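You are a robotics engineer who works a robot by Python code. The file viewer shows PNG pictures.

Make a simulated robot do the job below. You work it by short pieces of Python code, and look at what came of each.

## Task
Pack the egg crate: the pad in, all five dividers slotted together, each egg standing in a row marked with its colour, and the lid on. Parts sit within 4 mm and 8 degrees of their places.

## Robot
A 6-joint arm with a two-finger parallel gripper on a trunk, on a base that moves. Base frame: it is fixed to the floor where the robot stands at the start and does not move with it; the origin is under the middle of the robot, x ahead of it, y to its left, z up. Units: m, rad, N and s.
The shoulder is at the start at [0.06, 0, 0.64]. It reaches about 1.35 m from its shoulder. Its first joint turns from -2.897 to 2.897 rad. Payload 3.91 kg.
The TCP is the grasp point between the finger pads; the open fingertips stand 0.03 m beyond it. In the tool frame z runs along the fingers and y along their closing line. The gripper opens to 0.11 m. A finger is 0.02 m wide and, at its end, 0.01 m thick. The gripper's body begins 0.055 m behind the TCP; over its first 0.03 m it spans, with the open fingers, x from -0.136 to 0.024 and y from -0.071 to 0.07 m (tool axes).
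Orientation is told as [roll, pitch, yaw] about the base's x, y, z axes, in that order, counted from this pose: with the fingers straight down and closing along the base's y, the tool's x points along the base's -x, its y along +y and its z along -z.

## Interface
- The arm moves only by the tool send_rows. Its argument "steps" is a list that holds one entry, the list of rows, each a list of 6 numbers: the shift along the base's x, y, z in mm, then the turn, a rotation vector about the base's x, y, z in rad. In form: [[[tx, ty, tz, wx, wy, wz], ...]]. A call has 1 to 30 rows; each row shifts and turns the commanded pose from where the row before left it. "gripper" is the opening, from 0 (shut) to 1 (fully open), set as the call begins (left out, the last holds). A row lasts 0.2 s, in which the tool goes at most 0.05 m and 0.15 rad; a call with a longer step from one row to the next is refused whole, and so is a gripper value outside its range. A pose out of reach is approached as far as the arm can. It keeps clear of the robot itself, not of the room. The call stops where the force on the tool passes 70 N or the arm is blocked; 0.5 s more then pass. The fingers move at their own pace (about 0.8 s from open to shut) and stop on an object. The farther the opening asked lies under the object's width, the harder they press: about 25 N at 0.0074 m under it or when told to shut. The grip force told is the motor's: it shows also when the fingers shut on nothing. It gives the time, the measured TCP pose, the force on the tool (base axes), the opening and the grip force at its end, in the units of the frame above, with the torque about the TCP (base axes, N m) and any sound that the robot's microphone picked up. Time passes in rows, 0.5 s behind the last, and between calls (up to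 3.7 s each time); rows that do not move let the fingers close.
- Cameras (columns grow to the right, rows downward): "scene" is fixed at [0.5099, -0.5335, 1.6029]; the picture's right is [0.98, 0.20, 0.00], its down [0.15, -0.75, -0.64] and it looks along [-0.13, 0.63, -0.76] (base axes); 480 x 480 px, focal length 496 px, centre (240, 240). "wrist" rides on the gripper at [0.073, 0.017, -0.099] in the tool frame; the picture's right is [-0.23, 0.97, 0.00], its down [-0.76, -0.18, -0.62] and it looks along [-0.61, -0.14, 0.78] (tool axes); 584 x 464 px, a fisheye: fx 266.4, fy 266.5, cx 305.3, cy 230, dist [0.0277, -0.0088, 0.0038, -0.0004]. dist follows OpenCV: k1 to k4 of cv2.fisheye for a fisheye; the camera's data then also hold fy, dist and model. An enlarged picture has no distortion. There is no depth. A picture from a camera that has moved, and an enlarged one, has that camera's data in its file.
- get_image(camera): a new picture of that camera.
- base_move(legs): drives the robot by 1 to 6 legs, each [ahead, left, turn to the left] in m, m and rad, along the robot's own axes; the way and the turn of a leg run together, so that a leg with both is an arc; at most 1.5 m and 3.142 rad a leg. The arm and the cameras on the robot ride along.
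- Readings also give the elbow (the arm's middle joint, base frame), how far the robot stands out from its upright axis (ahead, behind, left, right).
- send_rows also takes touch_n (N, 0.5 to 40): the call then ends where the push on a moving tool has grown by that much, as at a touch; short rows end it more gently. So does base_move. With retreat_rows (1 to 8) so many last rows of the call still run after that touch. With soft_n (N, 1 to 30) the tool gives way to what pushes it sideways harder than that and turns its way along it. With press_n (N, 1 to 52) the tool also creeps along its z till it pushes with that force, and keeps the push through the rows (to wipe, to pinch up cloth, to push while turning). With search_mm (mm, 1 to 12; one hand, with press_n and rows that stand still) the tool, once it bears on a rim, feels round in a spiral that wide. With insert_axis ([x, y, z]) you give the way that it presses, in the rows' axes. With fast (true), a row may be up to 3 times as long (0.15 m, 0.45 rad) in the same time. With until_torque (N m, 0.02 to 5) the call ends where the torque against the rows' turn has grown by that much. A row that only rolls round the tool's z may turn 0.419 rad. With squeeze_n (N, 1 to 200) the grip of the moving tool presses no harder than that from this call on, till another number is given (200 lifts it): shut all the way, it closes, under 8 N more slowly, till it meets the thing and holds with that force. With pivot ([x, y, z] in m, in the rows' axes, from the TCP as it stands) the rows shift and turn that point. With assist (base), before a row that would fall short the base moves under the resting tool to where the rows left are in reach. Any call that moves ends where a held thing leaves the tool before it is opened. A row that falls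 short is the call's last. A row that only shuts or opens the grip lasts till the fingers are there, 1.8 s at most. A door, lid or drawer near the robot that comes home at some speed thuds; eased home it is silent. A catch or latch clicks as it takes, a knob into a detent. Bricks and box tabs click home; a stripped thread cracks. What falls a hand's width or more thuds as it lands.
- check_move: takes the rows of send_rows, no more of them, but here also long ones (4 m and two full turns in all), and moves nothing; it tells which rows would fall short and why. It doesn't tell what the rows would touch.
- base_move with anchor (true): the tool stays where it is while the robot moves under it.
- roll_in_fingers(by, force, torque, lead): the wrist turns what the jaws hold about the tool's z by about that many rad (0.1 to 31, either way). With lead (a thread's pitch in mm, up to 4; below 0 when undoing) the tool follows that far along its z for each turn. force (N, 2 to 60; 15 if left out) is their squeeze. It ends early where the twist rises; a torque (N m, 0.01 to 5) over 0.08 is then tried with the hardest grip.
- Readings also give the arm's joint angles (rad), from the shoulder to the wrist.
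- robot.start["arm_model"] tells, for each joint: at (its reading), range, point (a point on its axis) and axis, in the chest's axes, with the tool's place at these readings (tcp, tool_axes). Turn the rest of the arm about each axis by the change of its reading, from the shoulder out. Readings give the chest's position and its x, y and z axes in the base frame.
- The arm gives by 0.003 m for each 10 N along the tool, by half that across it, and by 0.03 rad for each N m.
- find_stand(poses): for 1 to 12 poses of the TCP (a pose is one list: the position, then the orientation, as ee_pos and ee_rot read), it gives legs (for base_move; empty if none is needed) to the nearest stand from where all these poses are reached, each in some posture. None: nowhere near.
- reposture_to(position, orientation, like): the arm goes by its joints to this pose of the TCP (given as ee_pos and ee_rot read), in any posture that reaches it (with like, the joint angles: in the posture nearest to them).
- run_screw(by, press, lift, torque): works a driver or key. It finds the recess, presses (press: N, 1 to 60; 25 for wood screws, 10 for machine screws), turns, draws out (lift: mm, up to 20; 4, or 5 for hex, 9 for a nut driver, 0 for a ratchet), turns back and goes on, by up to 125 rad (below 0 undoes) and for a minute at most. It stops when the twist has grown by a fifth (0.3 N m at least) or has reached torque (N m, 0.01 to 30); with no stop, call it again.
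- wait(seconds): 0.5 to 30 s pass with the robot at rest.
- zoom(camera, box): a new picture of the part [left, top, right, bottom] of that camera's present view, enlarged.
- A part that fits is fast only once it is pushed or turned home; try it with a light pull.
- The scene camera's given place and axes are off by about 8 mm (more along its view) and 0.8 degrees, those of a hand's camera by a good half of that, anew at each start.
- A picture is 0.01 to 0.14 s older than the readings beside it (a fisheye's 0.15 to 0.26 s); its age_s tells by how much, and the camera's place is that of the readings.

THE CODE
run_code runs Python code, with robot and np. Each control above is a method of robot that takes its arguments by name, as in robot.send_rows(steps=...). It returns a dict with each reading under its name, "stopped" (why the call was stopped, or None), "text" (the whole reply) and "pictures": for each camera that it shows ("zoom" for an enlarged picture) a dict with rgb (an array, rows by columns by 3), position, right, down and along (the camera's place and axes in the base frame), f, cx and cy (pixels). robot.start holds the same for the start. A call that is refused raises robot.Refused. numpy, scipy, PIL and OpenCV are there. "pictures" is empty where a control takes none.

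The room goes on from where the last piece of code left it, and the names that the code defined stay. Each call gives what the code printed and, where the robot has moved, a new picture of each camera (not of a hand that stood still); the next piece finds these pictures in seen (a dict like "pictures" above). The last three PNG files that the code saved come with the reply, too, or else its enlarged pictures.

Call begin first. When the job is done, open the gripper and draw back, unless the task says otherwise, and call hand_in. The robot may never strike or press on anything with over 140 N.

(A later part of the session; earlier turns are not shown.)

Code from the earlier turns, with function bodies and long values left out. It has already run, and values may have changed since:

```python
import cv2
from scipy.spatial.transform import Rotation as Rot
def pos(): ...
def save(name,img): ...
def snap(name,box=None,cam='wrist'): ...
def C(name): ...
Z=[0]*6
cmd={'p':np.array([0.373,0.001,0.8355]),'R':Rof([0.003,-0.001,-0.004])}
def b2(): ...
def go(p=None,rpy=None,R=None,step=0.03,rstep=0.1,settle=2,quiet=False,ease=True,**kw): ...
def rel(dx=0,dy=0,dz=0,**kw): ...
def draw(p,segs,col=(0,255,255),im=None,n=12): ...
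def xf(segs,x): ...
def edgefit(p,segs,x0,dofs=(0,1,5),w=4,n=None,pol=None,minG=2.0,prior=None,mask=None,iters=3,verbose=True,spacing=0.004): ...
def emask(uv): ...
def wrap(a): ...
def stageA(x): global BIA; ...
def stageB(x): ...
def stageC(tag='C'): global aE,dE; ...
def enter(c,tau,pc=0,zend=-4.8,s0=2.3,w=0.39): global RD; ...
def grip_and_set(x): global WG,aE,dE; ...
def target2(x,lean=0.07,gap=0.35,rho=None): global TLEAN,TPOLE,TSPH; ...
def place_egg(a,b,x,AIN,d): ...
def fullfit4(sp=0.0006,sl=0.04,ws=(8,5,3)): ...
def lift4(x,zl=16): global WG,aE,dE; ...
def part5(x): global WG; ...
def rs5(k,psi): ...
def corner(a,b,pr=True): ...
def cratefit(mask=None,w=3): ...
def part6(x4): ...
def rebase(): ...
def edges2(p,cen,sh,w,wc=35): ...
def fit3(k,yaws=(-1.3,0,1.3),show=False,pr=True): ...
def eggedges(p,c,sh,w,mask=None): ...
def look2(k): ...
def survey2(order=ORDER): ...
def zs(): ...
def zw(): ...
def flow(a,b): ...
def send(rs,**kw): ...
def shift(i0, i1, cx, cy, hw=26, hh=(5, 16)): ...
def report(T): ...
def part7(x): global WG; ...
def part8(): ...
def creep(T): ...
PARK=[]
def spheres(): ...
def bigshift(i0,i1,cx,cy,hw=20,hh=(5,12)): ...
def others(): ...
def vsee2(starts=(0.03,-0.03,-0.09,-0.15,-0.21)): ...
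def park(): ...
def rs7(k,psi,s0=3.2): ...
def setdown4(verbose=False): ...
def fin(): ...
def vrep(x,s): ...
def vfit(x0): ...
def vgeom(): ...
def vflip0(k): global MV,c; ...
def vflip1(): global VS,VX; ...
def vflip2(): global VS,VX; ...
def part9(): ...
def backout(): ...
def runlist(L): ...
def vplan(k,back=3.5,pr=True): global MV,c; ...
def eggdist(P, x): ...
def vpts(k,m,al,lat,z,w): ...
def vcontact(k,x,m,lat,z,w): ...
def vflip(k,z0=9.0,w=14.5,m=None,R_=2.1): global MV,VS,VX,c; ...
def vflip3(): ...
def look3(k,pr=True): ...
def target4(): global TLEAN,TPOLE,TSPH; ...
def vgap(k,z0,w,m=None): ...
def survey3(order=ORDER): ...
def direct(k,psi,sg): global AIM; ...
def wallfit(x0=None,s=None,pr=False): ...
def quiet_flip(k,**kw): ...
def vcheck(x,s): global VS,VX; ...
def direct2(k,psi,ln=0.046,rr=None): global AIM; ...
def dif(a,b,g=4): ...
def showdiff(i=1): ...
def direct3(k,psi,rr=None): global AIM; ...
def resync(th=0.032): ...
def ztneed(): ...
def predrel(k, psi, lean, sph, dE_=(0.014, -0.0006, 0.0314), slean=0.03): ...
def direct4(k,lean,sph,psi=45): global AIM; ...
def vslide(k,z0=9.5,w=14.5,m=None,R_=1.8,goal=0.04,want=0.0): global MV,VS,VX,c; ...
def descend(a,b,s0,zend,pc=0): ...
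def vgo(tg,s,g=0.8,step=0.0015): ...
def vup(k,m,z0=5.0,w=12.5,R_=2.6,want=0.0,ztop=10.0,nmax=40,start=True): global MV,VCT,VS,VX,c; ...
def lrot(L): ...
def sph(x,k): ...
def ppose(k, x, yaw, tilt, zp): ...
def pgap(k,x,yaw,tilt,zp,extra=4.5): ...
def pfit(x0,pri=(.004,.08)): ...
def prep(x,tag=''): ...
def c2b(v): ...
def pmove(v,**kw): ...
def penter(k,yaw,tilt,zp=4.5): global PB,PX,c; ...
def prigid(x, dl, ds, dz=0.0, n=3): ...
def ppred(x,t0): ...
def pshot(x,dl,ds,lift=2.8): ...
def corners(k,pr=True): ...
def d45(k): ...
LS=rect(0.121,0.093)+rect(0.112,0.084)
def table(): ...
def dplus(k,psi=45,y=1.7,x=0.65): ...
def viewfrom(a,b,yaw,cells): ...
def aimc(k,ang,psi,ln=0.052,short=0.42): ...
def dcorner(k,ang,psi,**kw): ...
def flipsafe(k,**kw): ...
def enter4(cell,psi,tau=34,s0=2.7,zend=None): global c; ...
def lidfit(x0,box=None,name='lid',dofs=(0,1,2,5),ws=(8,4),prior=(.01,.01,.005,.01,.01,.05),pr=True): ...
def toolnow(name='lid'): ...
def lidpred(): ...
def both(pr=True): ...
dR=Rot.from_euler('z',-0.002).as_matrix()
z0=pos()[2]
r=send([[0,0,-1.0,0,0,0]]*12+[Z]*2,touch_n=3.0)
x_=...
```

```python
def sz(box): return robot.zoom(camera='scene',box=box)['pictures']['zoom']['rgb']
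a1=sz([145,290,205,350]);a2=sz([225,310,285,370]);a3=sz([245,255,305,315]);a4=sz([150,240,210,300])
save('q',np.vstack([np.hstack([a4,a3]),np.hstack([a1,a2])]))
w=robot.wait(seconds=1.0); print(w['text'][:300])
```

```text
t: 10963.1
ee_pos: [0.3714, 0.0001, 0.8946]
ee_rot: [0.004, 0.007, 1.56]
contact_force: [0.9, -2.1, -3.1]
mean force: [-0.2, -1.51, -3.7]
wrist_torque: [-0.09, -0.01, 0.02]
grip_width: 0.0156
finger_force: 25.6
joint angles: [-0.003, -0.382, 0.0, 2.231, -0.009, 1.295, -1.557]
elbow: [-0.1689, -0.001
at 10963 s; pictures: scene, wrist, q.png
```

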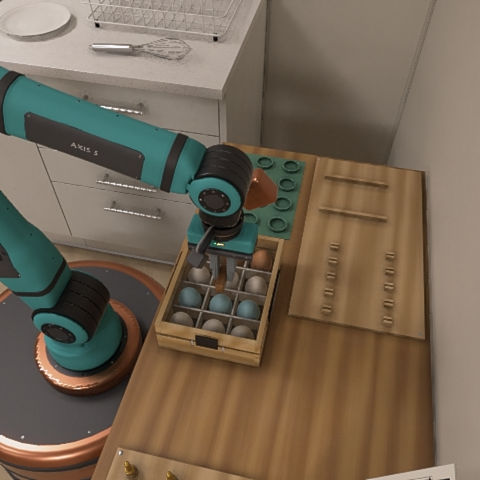

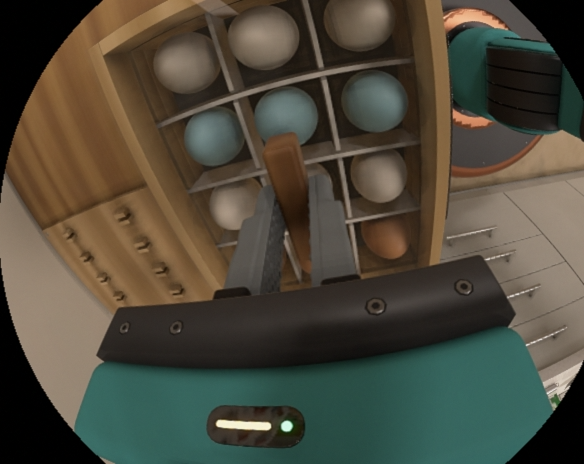

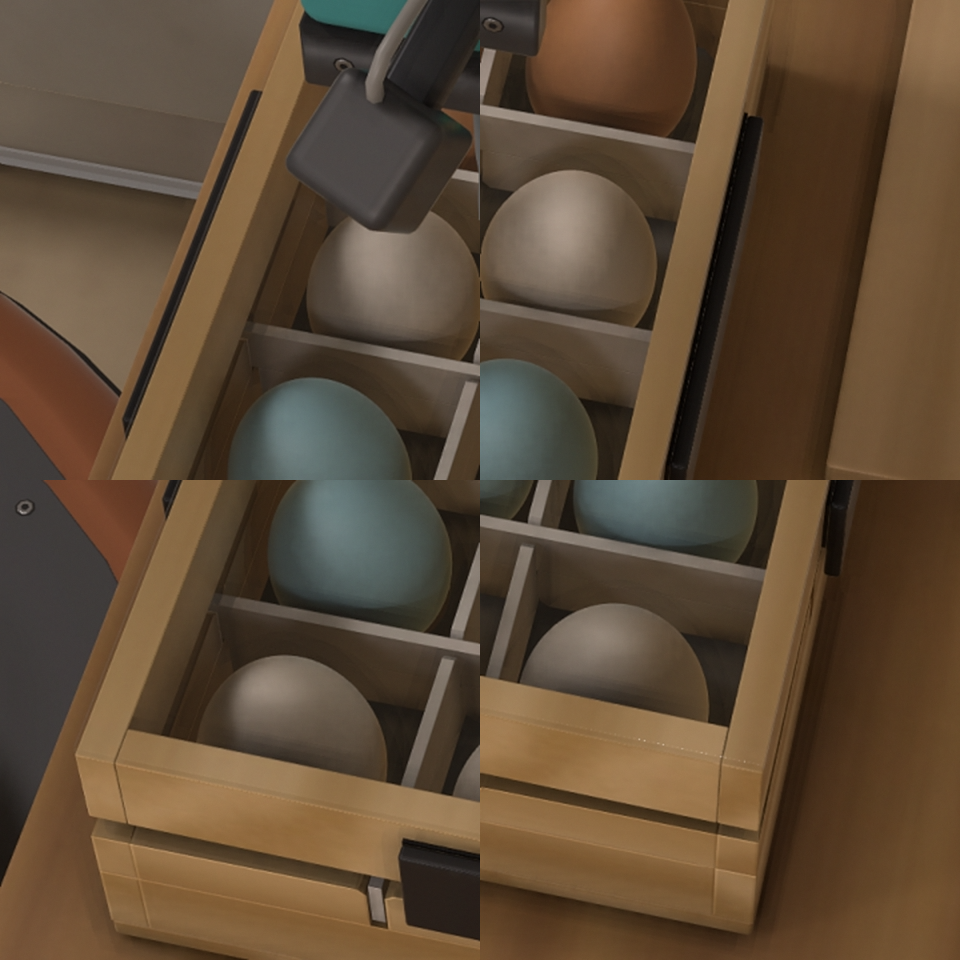

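```python
z0=pos()[2]
r=send([[0,-0.6,0,0,0,0]]*2+[Z]*3); b2()
r=send([[0,0,-1.0,0,0,0]]*9+[Z]*2,touch_n=4.0); b2(); print(r['stopped'],(pos()[2]-z0)*1000)
r=send([Z]*3); b2()
snap('lid'); x_=lidpred()
for w_ in (4,2.5): x_=edgefit(C('lid'),LS,x_,dofs=(0,1,2,3,4,5),w=w_,prior=[.003,.003,.001,.004,.004,.01],mask=emask,verbose=(w_<3))
a1=sz([145,290,205,350]);a2=sz([225,310,285,370]);a3=sz([245,255,305,315]);a4=sz([180,315,240,375])
save('q',np.vstack([np.hstack([a4,a3]),np.hstack([a1,a2])]))
```

```text
t 10964.2 cmd [ 0.3724 -0.0039  0.8948] err [-1.4  2.1  1.7] rot [0.006, 0.004, 1.558] F [0.34, 0.09, -2.81] T [-0.01, -0.02, 0.04] w 0.0156 ff 25.1  
t 10966.2 cmd [ 0.3724 -0.0039  0.8914] err [-1.4  0.4  0. ] rot [0.006, 0.004, 1.558] F [-0.3, 1.1, -1.8] T [-0.02, -0.04, 0.0] w 0.0156 ff 24.7 STOP stopped in row 7: the force on the tool changed by as much as was asked; the commanded pose now lies on the row's line, as far along as the tool got 
stopped in row 7: the force on the tool changed by as much as was asked; the commanded pose now lies on the row's line, as far along as the tool got -3.4000000000000696
t 10966.8 cmd [ 0.3724 -0.0039  0.8914] err [-1.2  0.5  0.1] rot [0.007, 0.005, 1.559] F [-2.56, 0.08, -3.0] T [-0.14, 0.07, 0.03] w 0.0156 ff 24.8  
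fit [ 0.3716 -0.0033  0.8523  0.0083 -0.002   1.5618] n 194 inl 191 med 0.17
at 10967 s; pictures: scene, wrist, q.png
```

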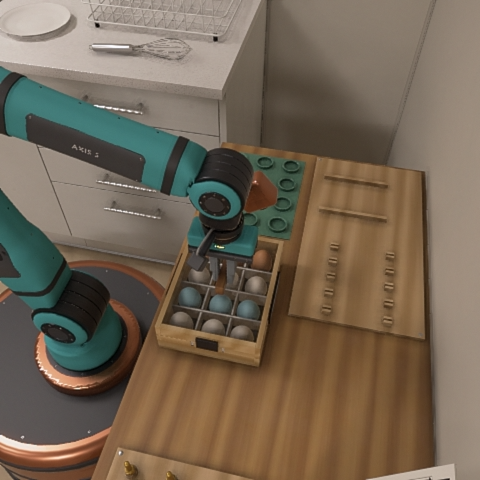

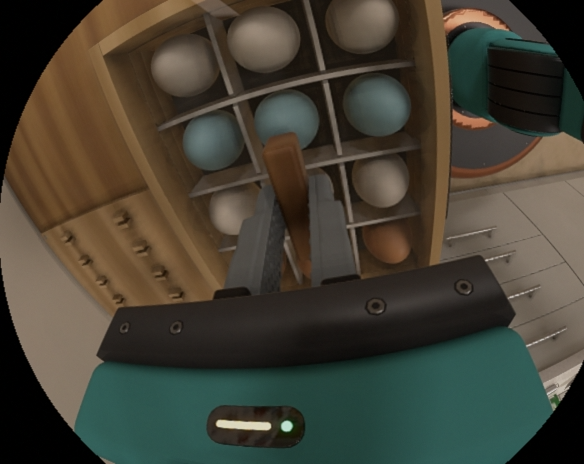

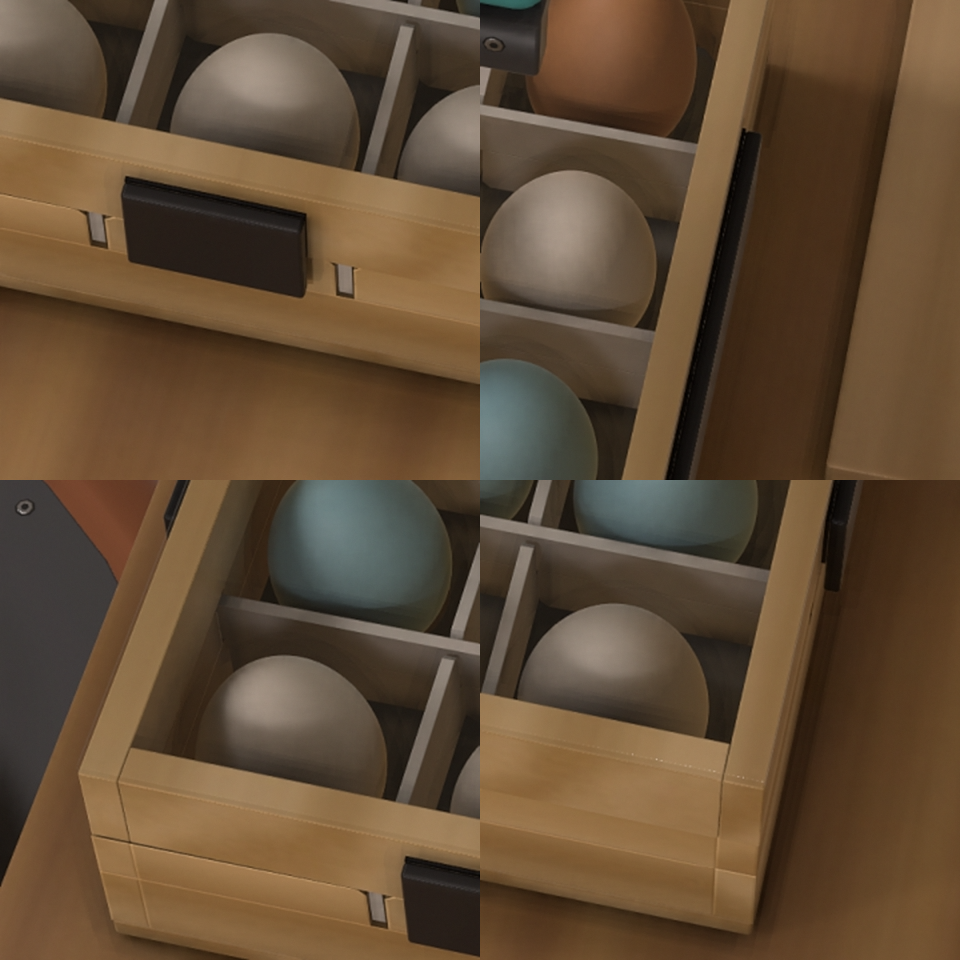

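```python
r=send([[-0.4,0,-1.2,0,0,0]]*2+[[0,0,-1.2,0,0,0]]*2+[Z]*3); b2(); print(r['text'][:200]); print([l for l in r['text'].split('\n') if 'sound' in l or 'click' in l])
r=send([[0,0,1.3,0,0,0]]*2+[Z]*2); b2()
r=send([Z]*4,gripper=0.40); b2()
a1=sz([145,290,205,350]);a2=sz([225,310,285,370]);a3=sz([245,255,305,315]);a4=sz([180,315,240,375])
save('q',np.vstack([np.hstack([a4,a3]),np.hstack([a1,a2])]))
```

```text
t 10968.3 cmd [ 0.3716 -0.0039  0.8866] err [-1.7  0.4  3.1] rot [0.0, 0.007, 1.56] F [-3.68, 0.14, 7.36] T [0.05, -0.04, 0.2] w 0.0156 ff 23.9  
t: 10968.3
ee_pos: [0.3699, -0.0035, 0.8897]
ee_rot: [0.0, 0.007, 1.56]
contact_force: [-3.3, -0.2, 7.1]
mean force: [-3.68, 0.14, 7.36]
wrist_torque: [0.05, -0.04, 0.2]
grip_width: 0.0156
finger_forc
[]
t 10969.2 cmd [ 0.3716 -0.0039  0.8892] err [-1.7  0.4  0.5] rot [0.0, 0.007, 1.56] F [-0.27, 1.04, 2.55] T [-0.24, -0.04, -0.1] w 0.0156 ff 24.8  
t 10970.8 cmd [ 0.3716 -0.0039  0.8892] err [-1.6  0.2  0.6] rot [0.006, 0.006, 1.558] F [-0.05, 0.14, -0.38] T [0.03, -0.01, -0.01] w 0.0436 ff 0.1
at 10971 s; pictures: scene, wrist, q.png
```

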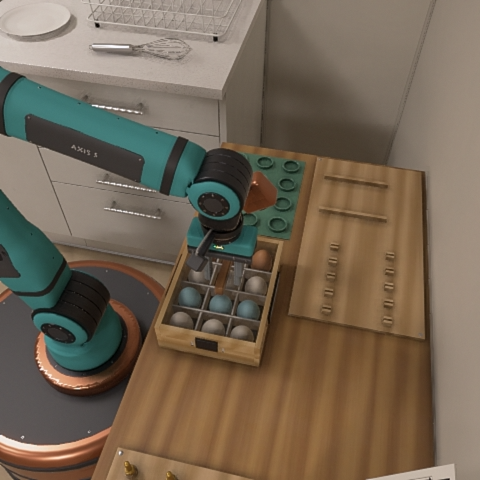

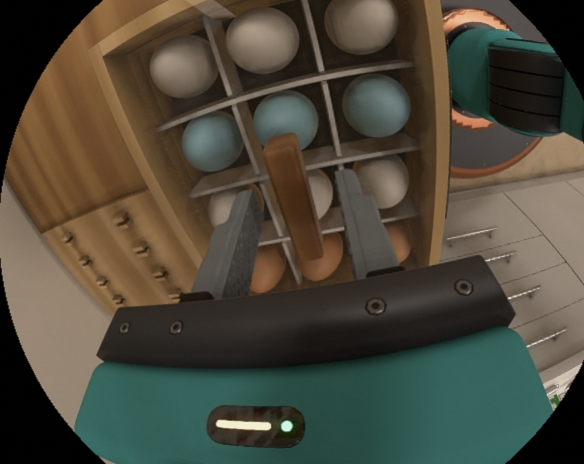

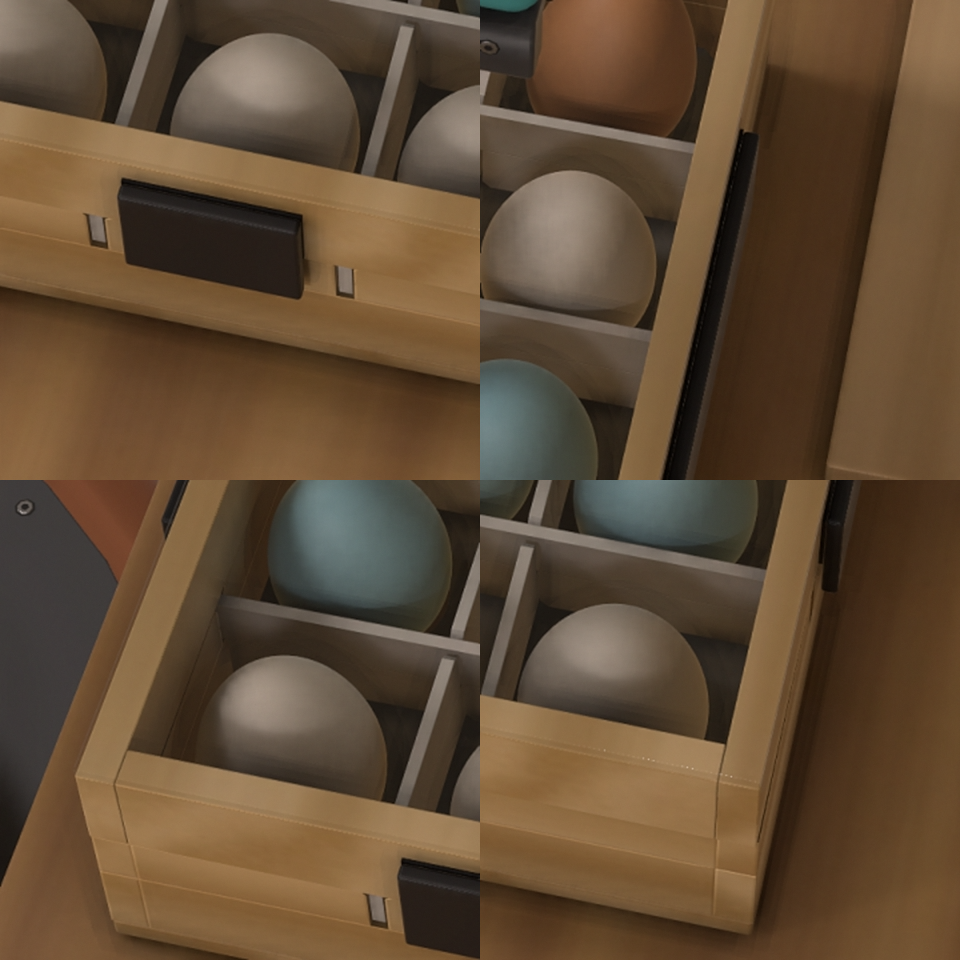

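```python
rel(0,0,110,step=0.015,settle=2)
r=send([Z]*4,gripper=1.0); b2()
x_=np.r_[0.3704,-0.0032,0.852,0,0,np.pi/2-0.006]
x_=lidfit(x_,dofs=(0,1,2,3,4,5),ws=(6,3),prior=(.005,.005,.003,.02,.02,.03))
save('lidh',cv2.resize(draw(C('lid'),xf(LS,x_)),None,fx=2,fy=2,interpolation=cv2.INTER_CUBIC))
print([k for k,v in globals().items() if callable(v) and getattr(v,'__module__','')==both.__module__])
```

```text
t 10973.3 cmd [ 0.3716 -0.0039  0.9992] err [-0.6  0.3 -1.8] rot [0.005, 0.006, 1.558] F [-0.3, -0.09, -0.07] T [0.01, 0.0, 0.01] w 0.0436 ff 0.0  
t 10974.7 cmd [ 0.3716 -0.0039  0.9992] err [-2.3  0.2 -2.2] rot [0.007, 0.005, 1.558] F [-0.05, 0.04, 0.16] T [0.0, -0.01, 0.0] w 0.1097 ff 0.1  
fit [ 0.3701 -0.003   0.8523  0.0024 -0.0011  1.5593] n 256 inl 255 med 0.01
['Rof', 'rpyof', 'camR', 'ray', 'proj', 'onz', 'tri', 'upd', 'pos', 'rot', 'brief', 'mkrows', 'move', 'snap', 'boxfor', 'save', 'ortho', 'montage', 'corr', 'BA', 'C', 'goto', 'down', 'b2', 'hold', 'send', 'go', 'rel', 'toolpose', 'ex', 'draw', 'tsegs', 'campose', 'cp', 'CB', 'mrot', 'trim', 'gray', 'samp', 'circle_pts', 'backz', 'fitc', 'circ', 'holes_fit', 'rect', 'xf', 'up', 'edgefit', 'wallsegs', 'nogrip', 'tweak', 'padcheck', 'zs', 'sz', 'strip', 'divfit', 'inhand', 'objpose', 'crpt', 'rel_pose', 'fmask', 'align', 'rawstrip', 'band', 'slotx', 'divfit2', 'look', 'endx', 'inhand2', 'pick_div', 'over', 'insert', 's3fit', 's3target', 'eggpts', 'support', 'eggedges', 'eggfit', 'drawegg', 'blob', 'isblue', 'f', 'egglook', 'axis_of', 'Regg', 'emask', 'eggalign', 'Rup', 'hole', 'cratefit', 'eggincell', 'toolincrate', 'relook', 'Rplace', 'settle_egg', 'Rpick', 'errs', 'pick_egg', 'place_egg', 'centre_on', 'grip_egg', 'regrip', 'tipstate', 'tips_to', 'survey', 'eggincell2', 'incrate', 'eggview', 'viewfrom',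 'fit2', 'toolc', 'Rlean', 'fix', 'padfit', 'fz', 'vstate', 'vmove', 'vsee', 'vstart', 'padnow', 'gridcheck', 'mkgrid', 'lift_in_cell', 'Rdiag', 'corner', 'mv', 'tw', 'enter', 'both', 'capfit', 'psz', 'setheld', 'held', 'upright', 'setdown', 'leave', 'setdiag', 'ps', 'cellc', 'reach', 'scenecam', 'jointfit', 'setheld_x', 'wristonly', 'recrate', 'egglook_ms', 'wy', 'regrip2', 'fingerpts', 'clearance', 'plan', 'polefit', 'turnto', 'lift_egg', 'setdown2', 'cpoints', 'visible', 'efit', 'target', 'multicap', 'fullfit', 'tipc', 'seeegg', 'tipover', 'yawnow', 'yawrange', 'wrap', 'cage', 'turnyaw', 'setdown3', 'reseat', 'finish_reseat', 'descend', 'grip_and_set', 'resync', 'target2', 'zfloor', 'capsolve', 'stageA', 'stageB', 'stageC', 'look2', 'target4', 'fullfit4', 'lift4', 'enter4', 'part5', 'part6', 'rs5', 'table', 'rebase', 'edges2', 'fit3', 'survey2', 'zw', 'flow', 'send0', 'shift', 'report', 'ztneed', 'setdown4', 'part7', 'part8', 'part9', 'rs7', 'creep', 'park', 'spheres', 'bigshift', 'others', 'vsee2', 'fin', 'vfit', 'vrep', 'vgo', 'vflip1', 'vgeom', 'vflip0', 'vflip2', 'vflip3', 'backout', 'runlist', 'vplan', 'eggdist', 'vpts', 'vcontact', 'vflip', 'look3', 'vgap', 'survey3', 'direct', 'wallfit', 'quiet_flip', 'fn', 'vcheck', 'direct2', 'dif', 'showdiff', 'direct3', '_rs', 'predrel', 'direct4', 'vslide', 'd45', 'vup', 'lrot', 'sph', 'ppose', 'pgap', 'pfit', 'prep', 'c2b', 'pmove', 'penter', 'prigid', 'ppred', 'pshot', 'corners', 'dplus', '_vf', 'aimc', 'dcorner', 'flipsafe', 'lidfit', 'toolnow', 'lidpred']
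at 10975 s; pictures: scene, wrist, lidh.png
```

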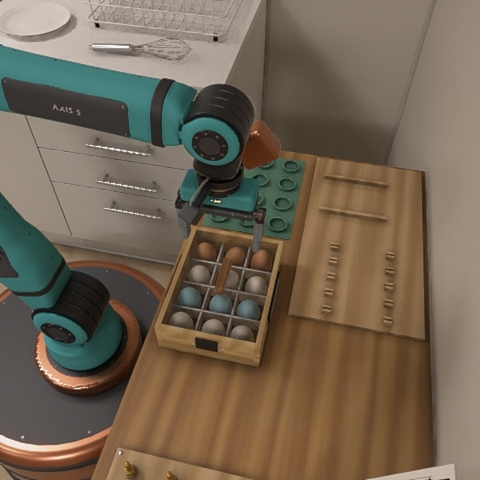

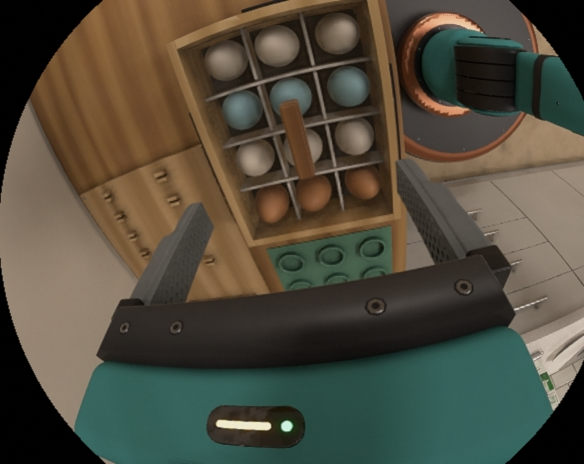

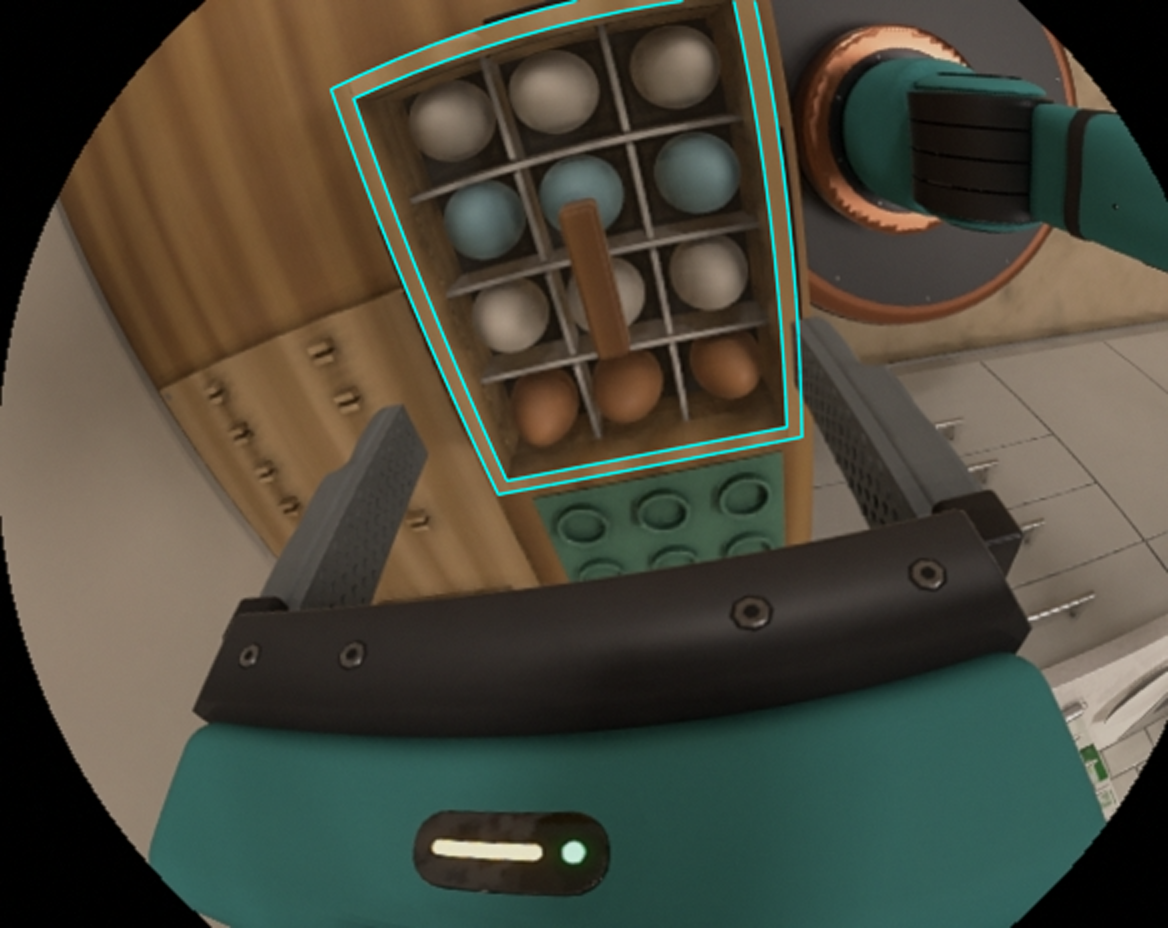

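```python
go([0.38,0.10,1.12],step=0.025,settle=3)
w=robot.wait(seconds=3); print([l for l in w['text'].split('\n') if 'sound' in l.lower()], w['mean force'] if 'mean force' in w else '')
now=zs()['rgb']
pre=[p for p in PARK if isinstance(p,dict)]
print(len(PARK),[type(p) for p in PARK[-3:]])
old=PARK[-2] if isinstance(PARK[-1],dict) else PARK[-1]
old=old['rgb'] if isinstance(old,dict) else old
print(old.shape,now.shape)
save('cmp',np.hstack([old,now]))
save('far',sz([165,215,305,355]))
```

```text
t 10977.2 cmd [0.38 0.1  1.12] err [-1.6  0.3 -0.9] rot [0.007, 0.005, 1.558] F [-0.04, 0.5, -0.28] T [0.01, -0.01, 0.05] w 0.1097 ff 0.0  
[] [0.04, 0.01, 0.09]
106 [<class 'numpy.ndarray'>, <class 'numpy.ndarray'>, <class 'numpy.ndarray'>]
(480, 480, 3) (480, 480, 3)
at 10980 s; pictures: scene, wrist, cmp.png, far.png
```

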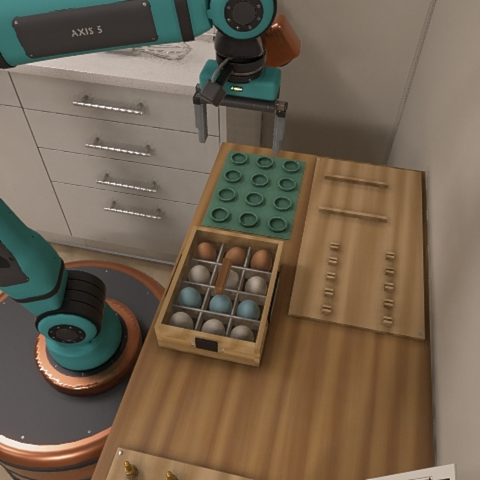

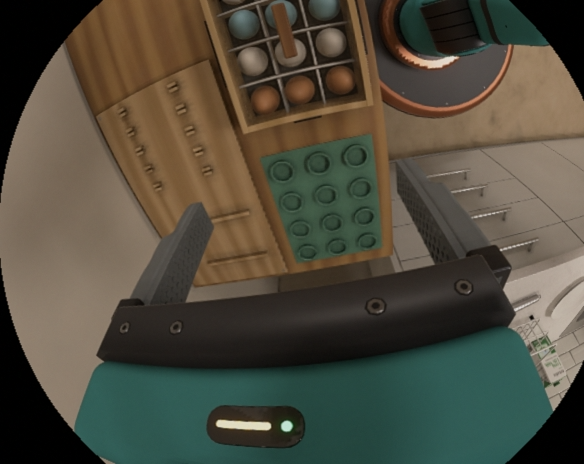

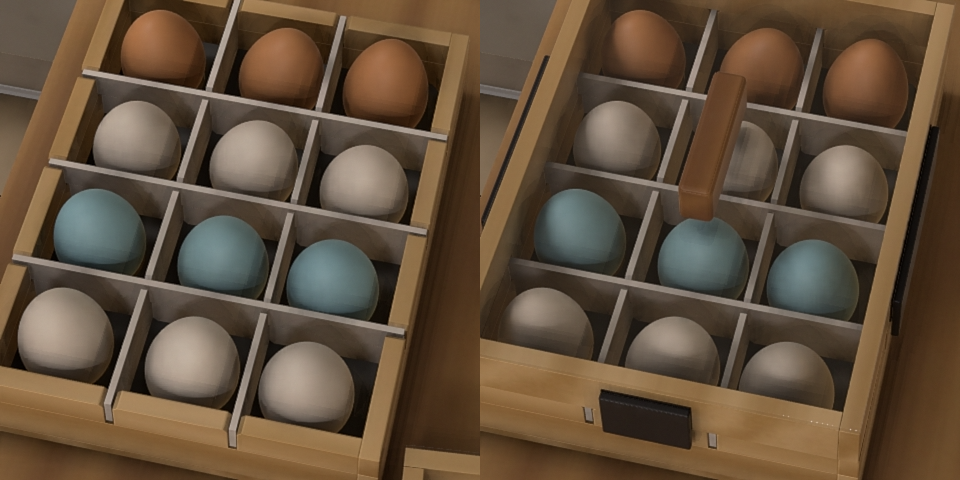

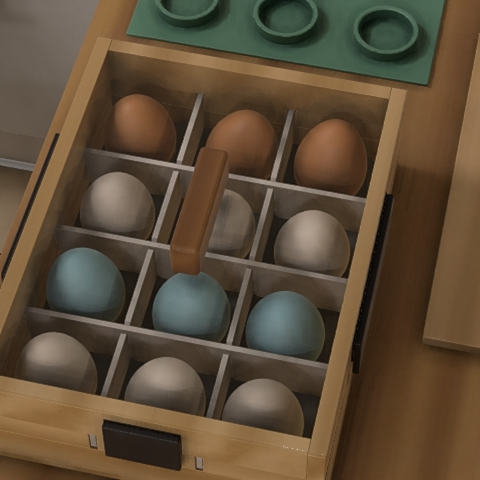

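Request:
hand_in()

```text
Handed in.
```

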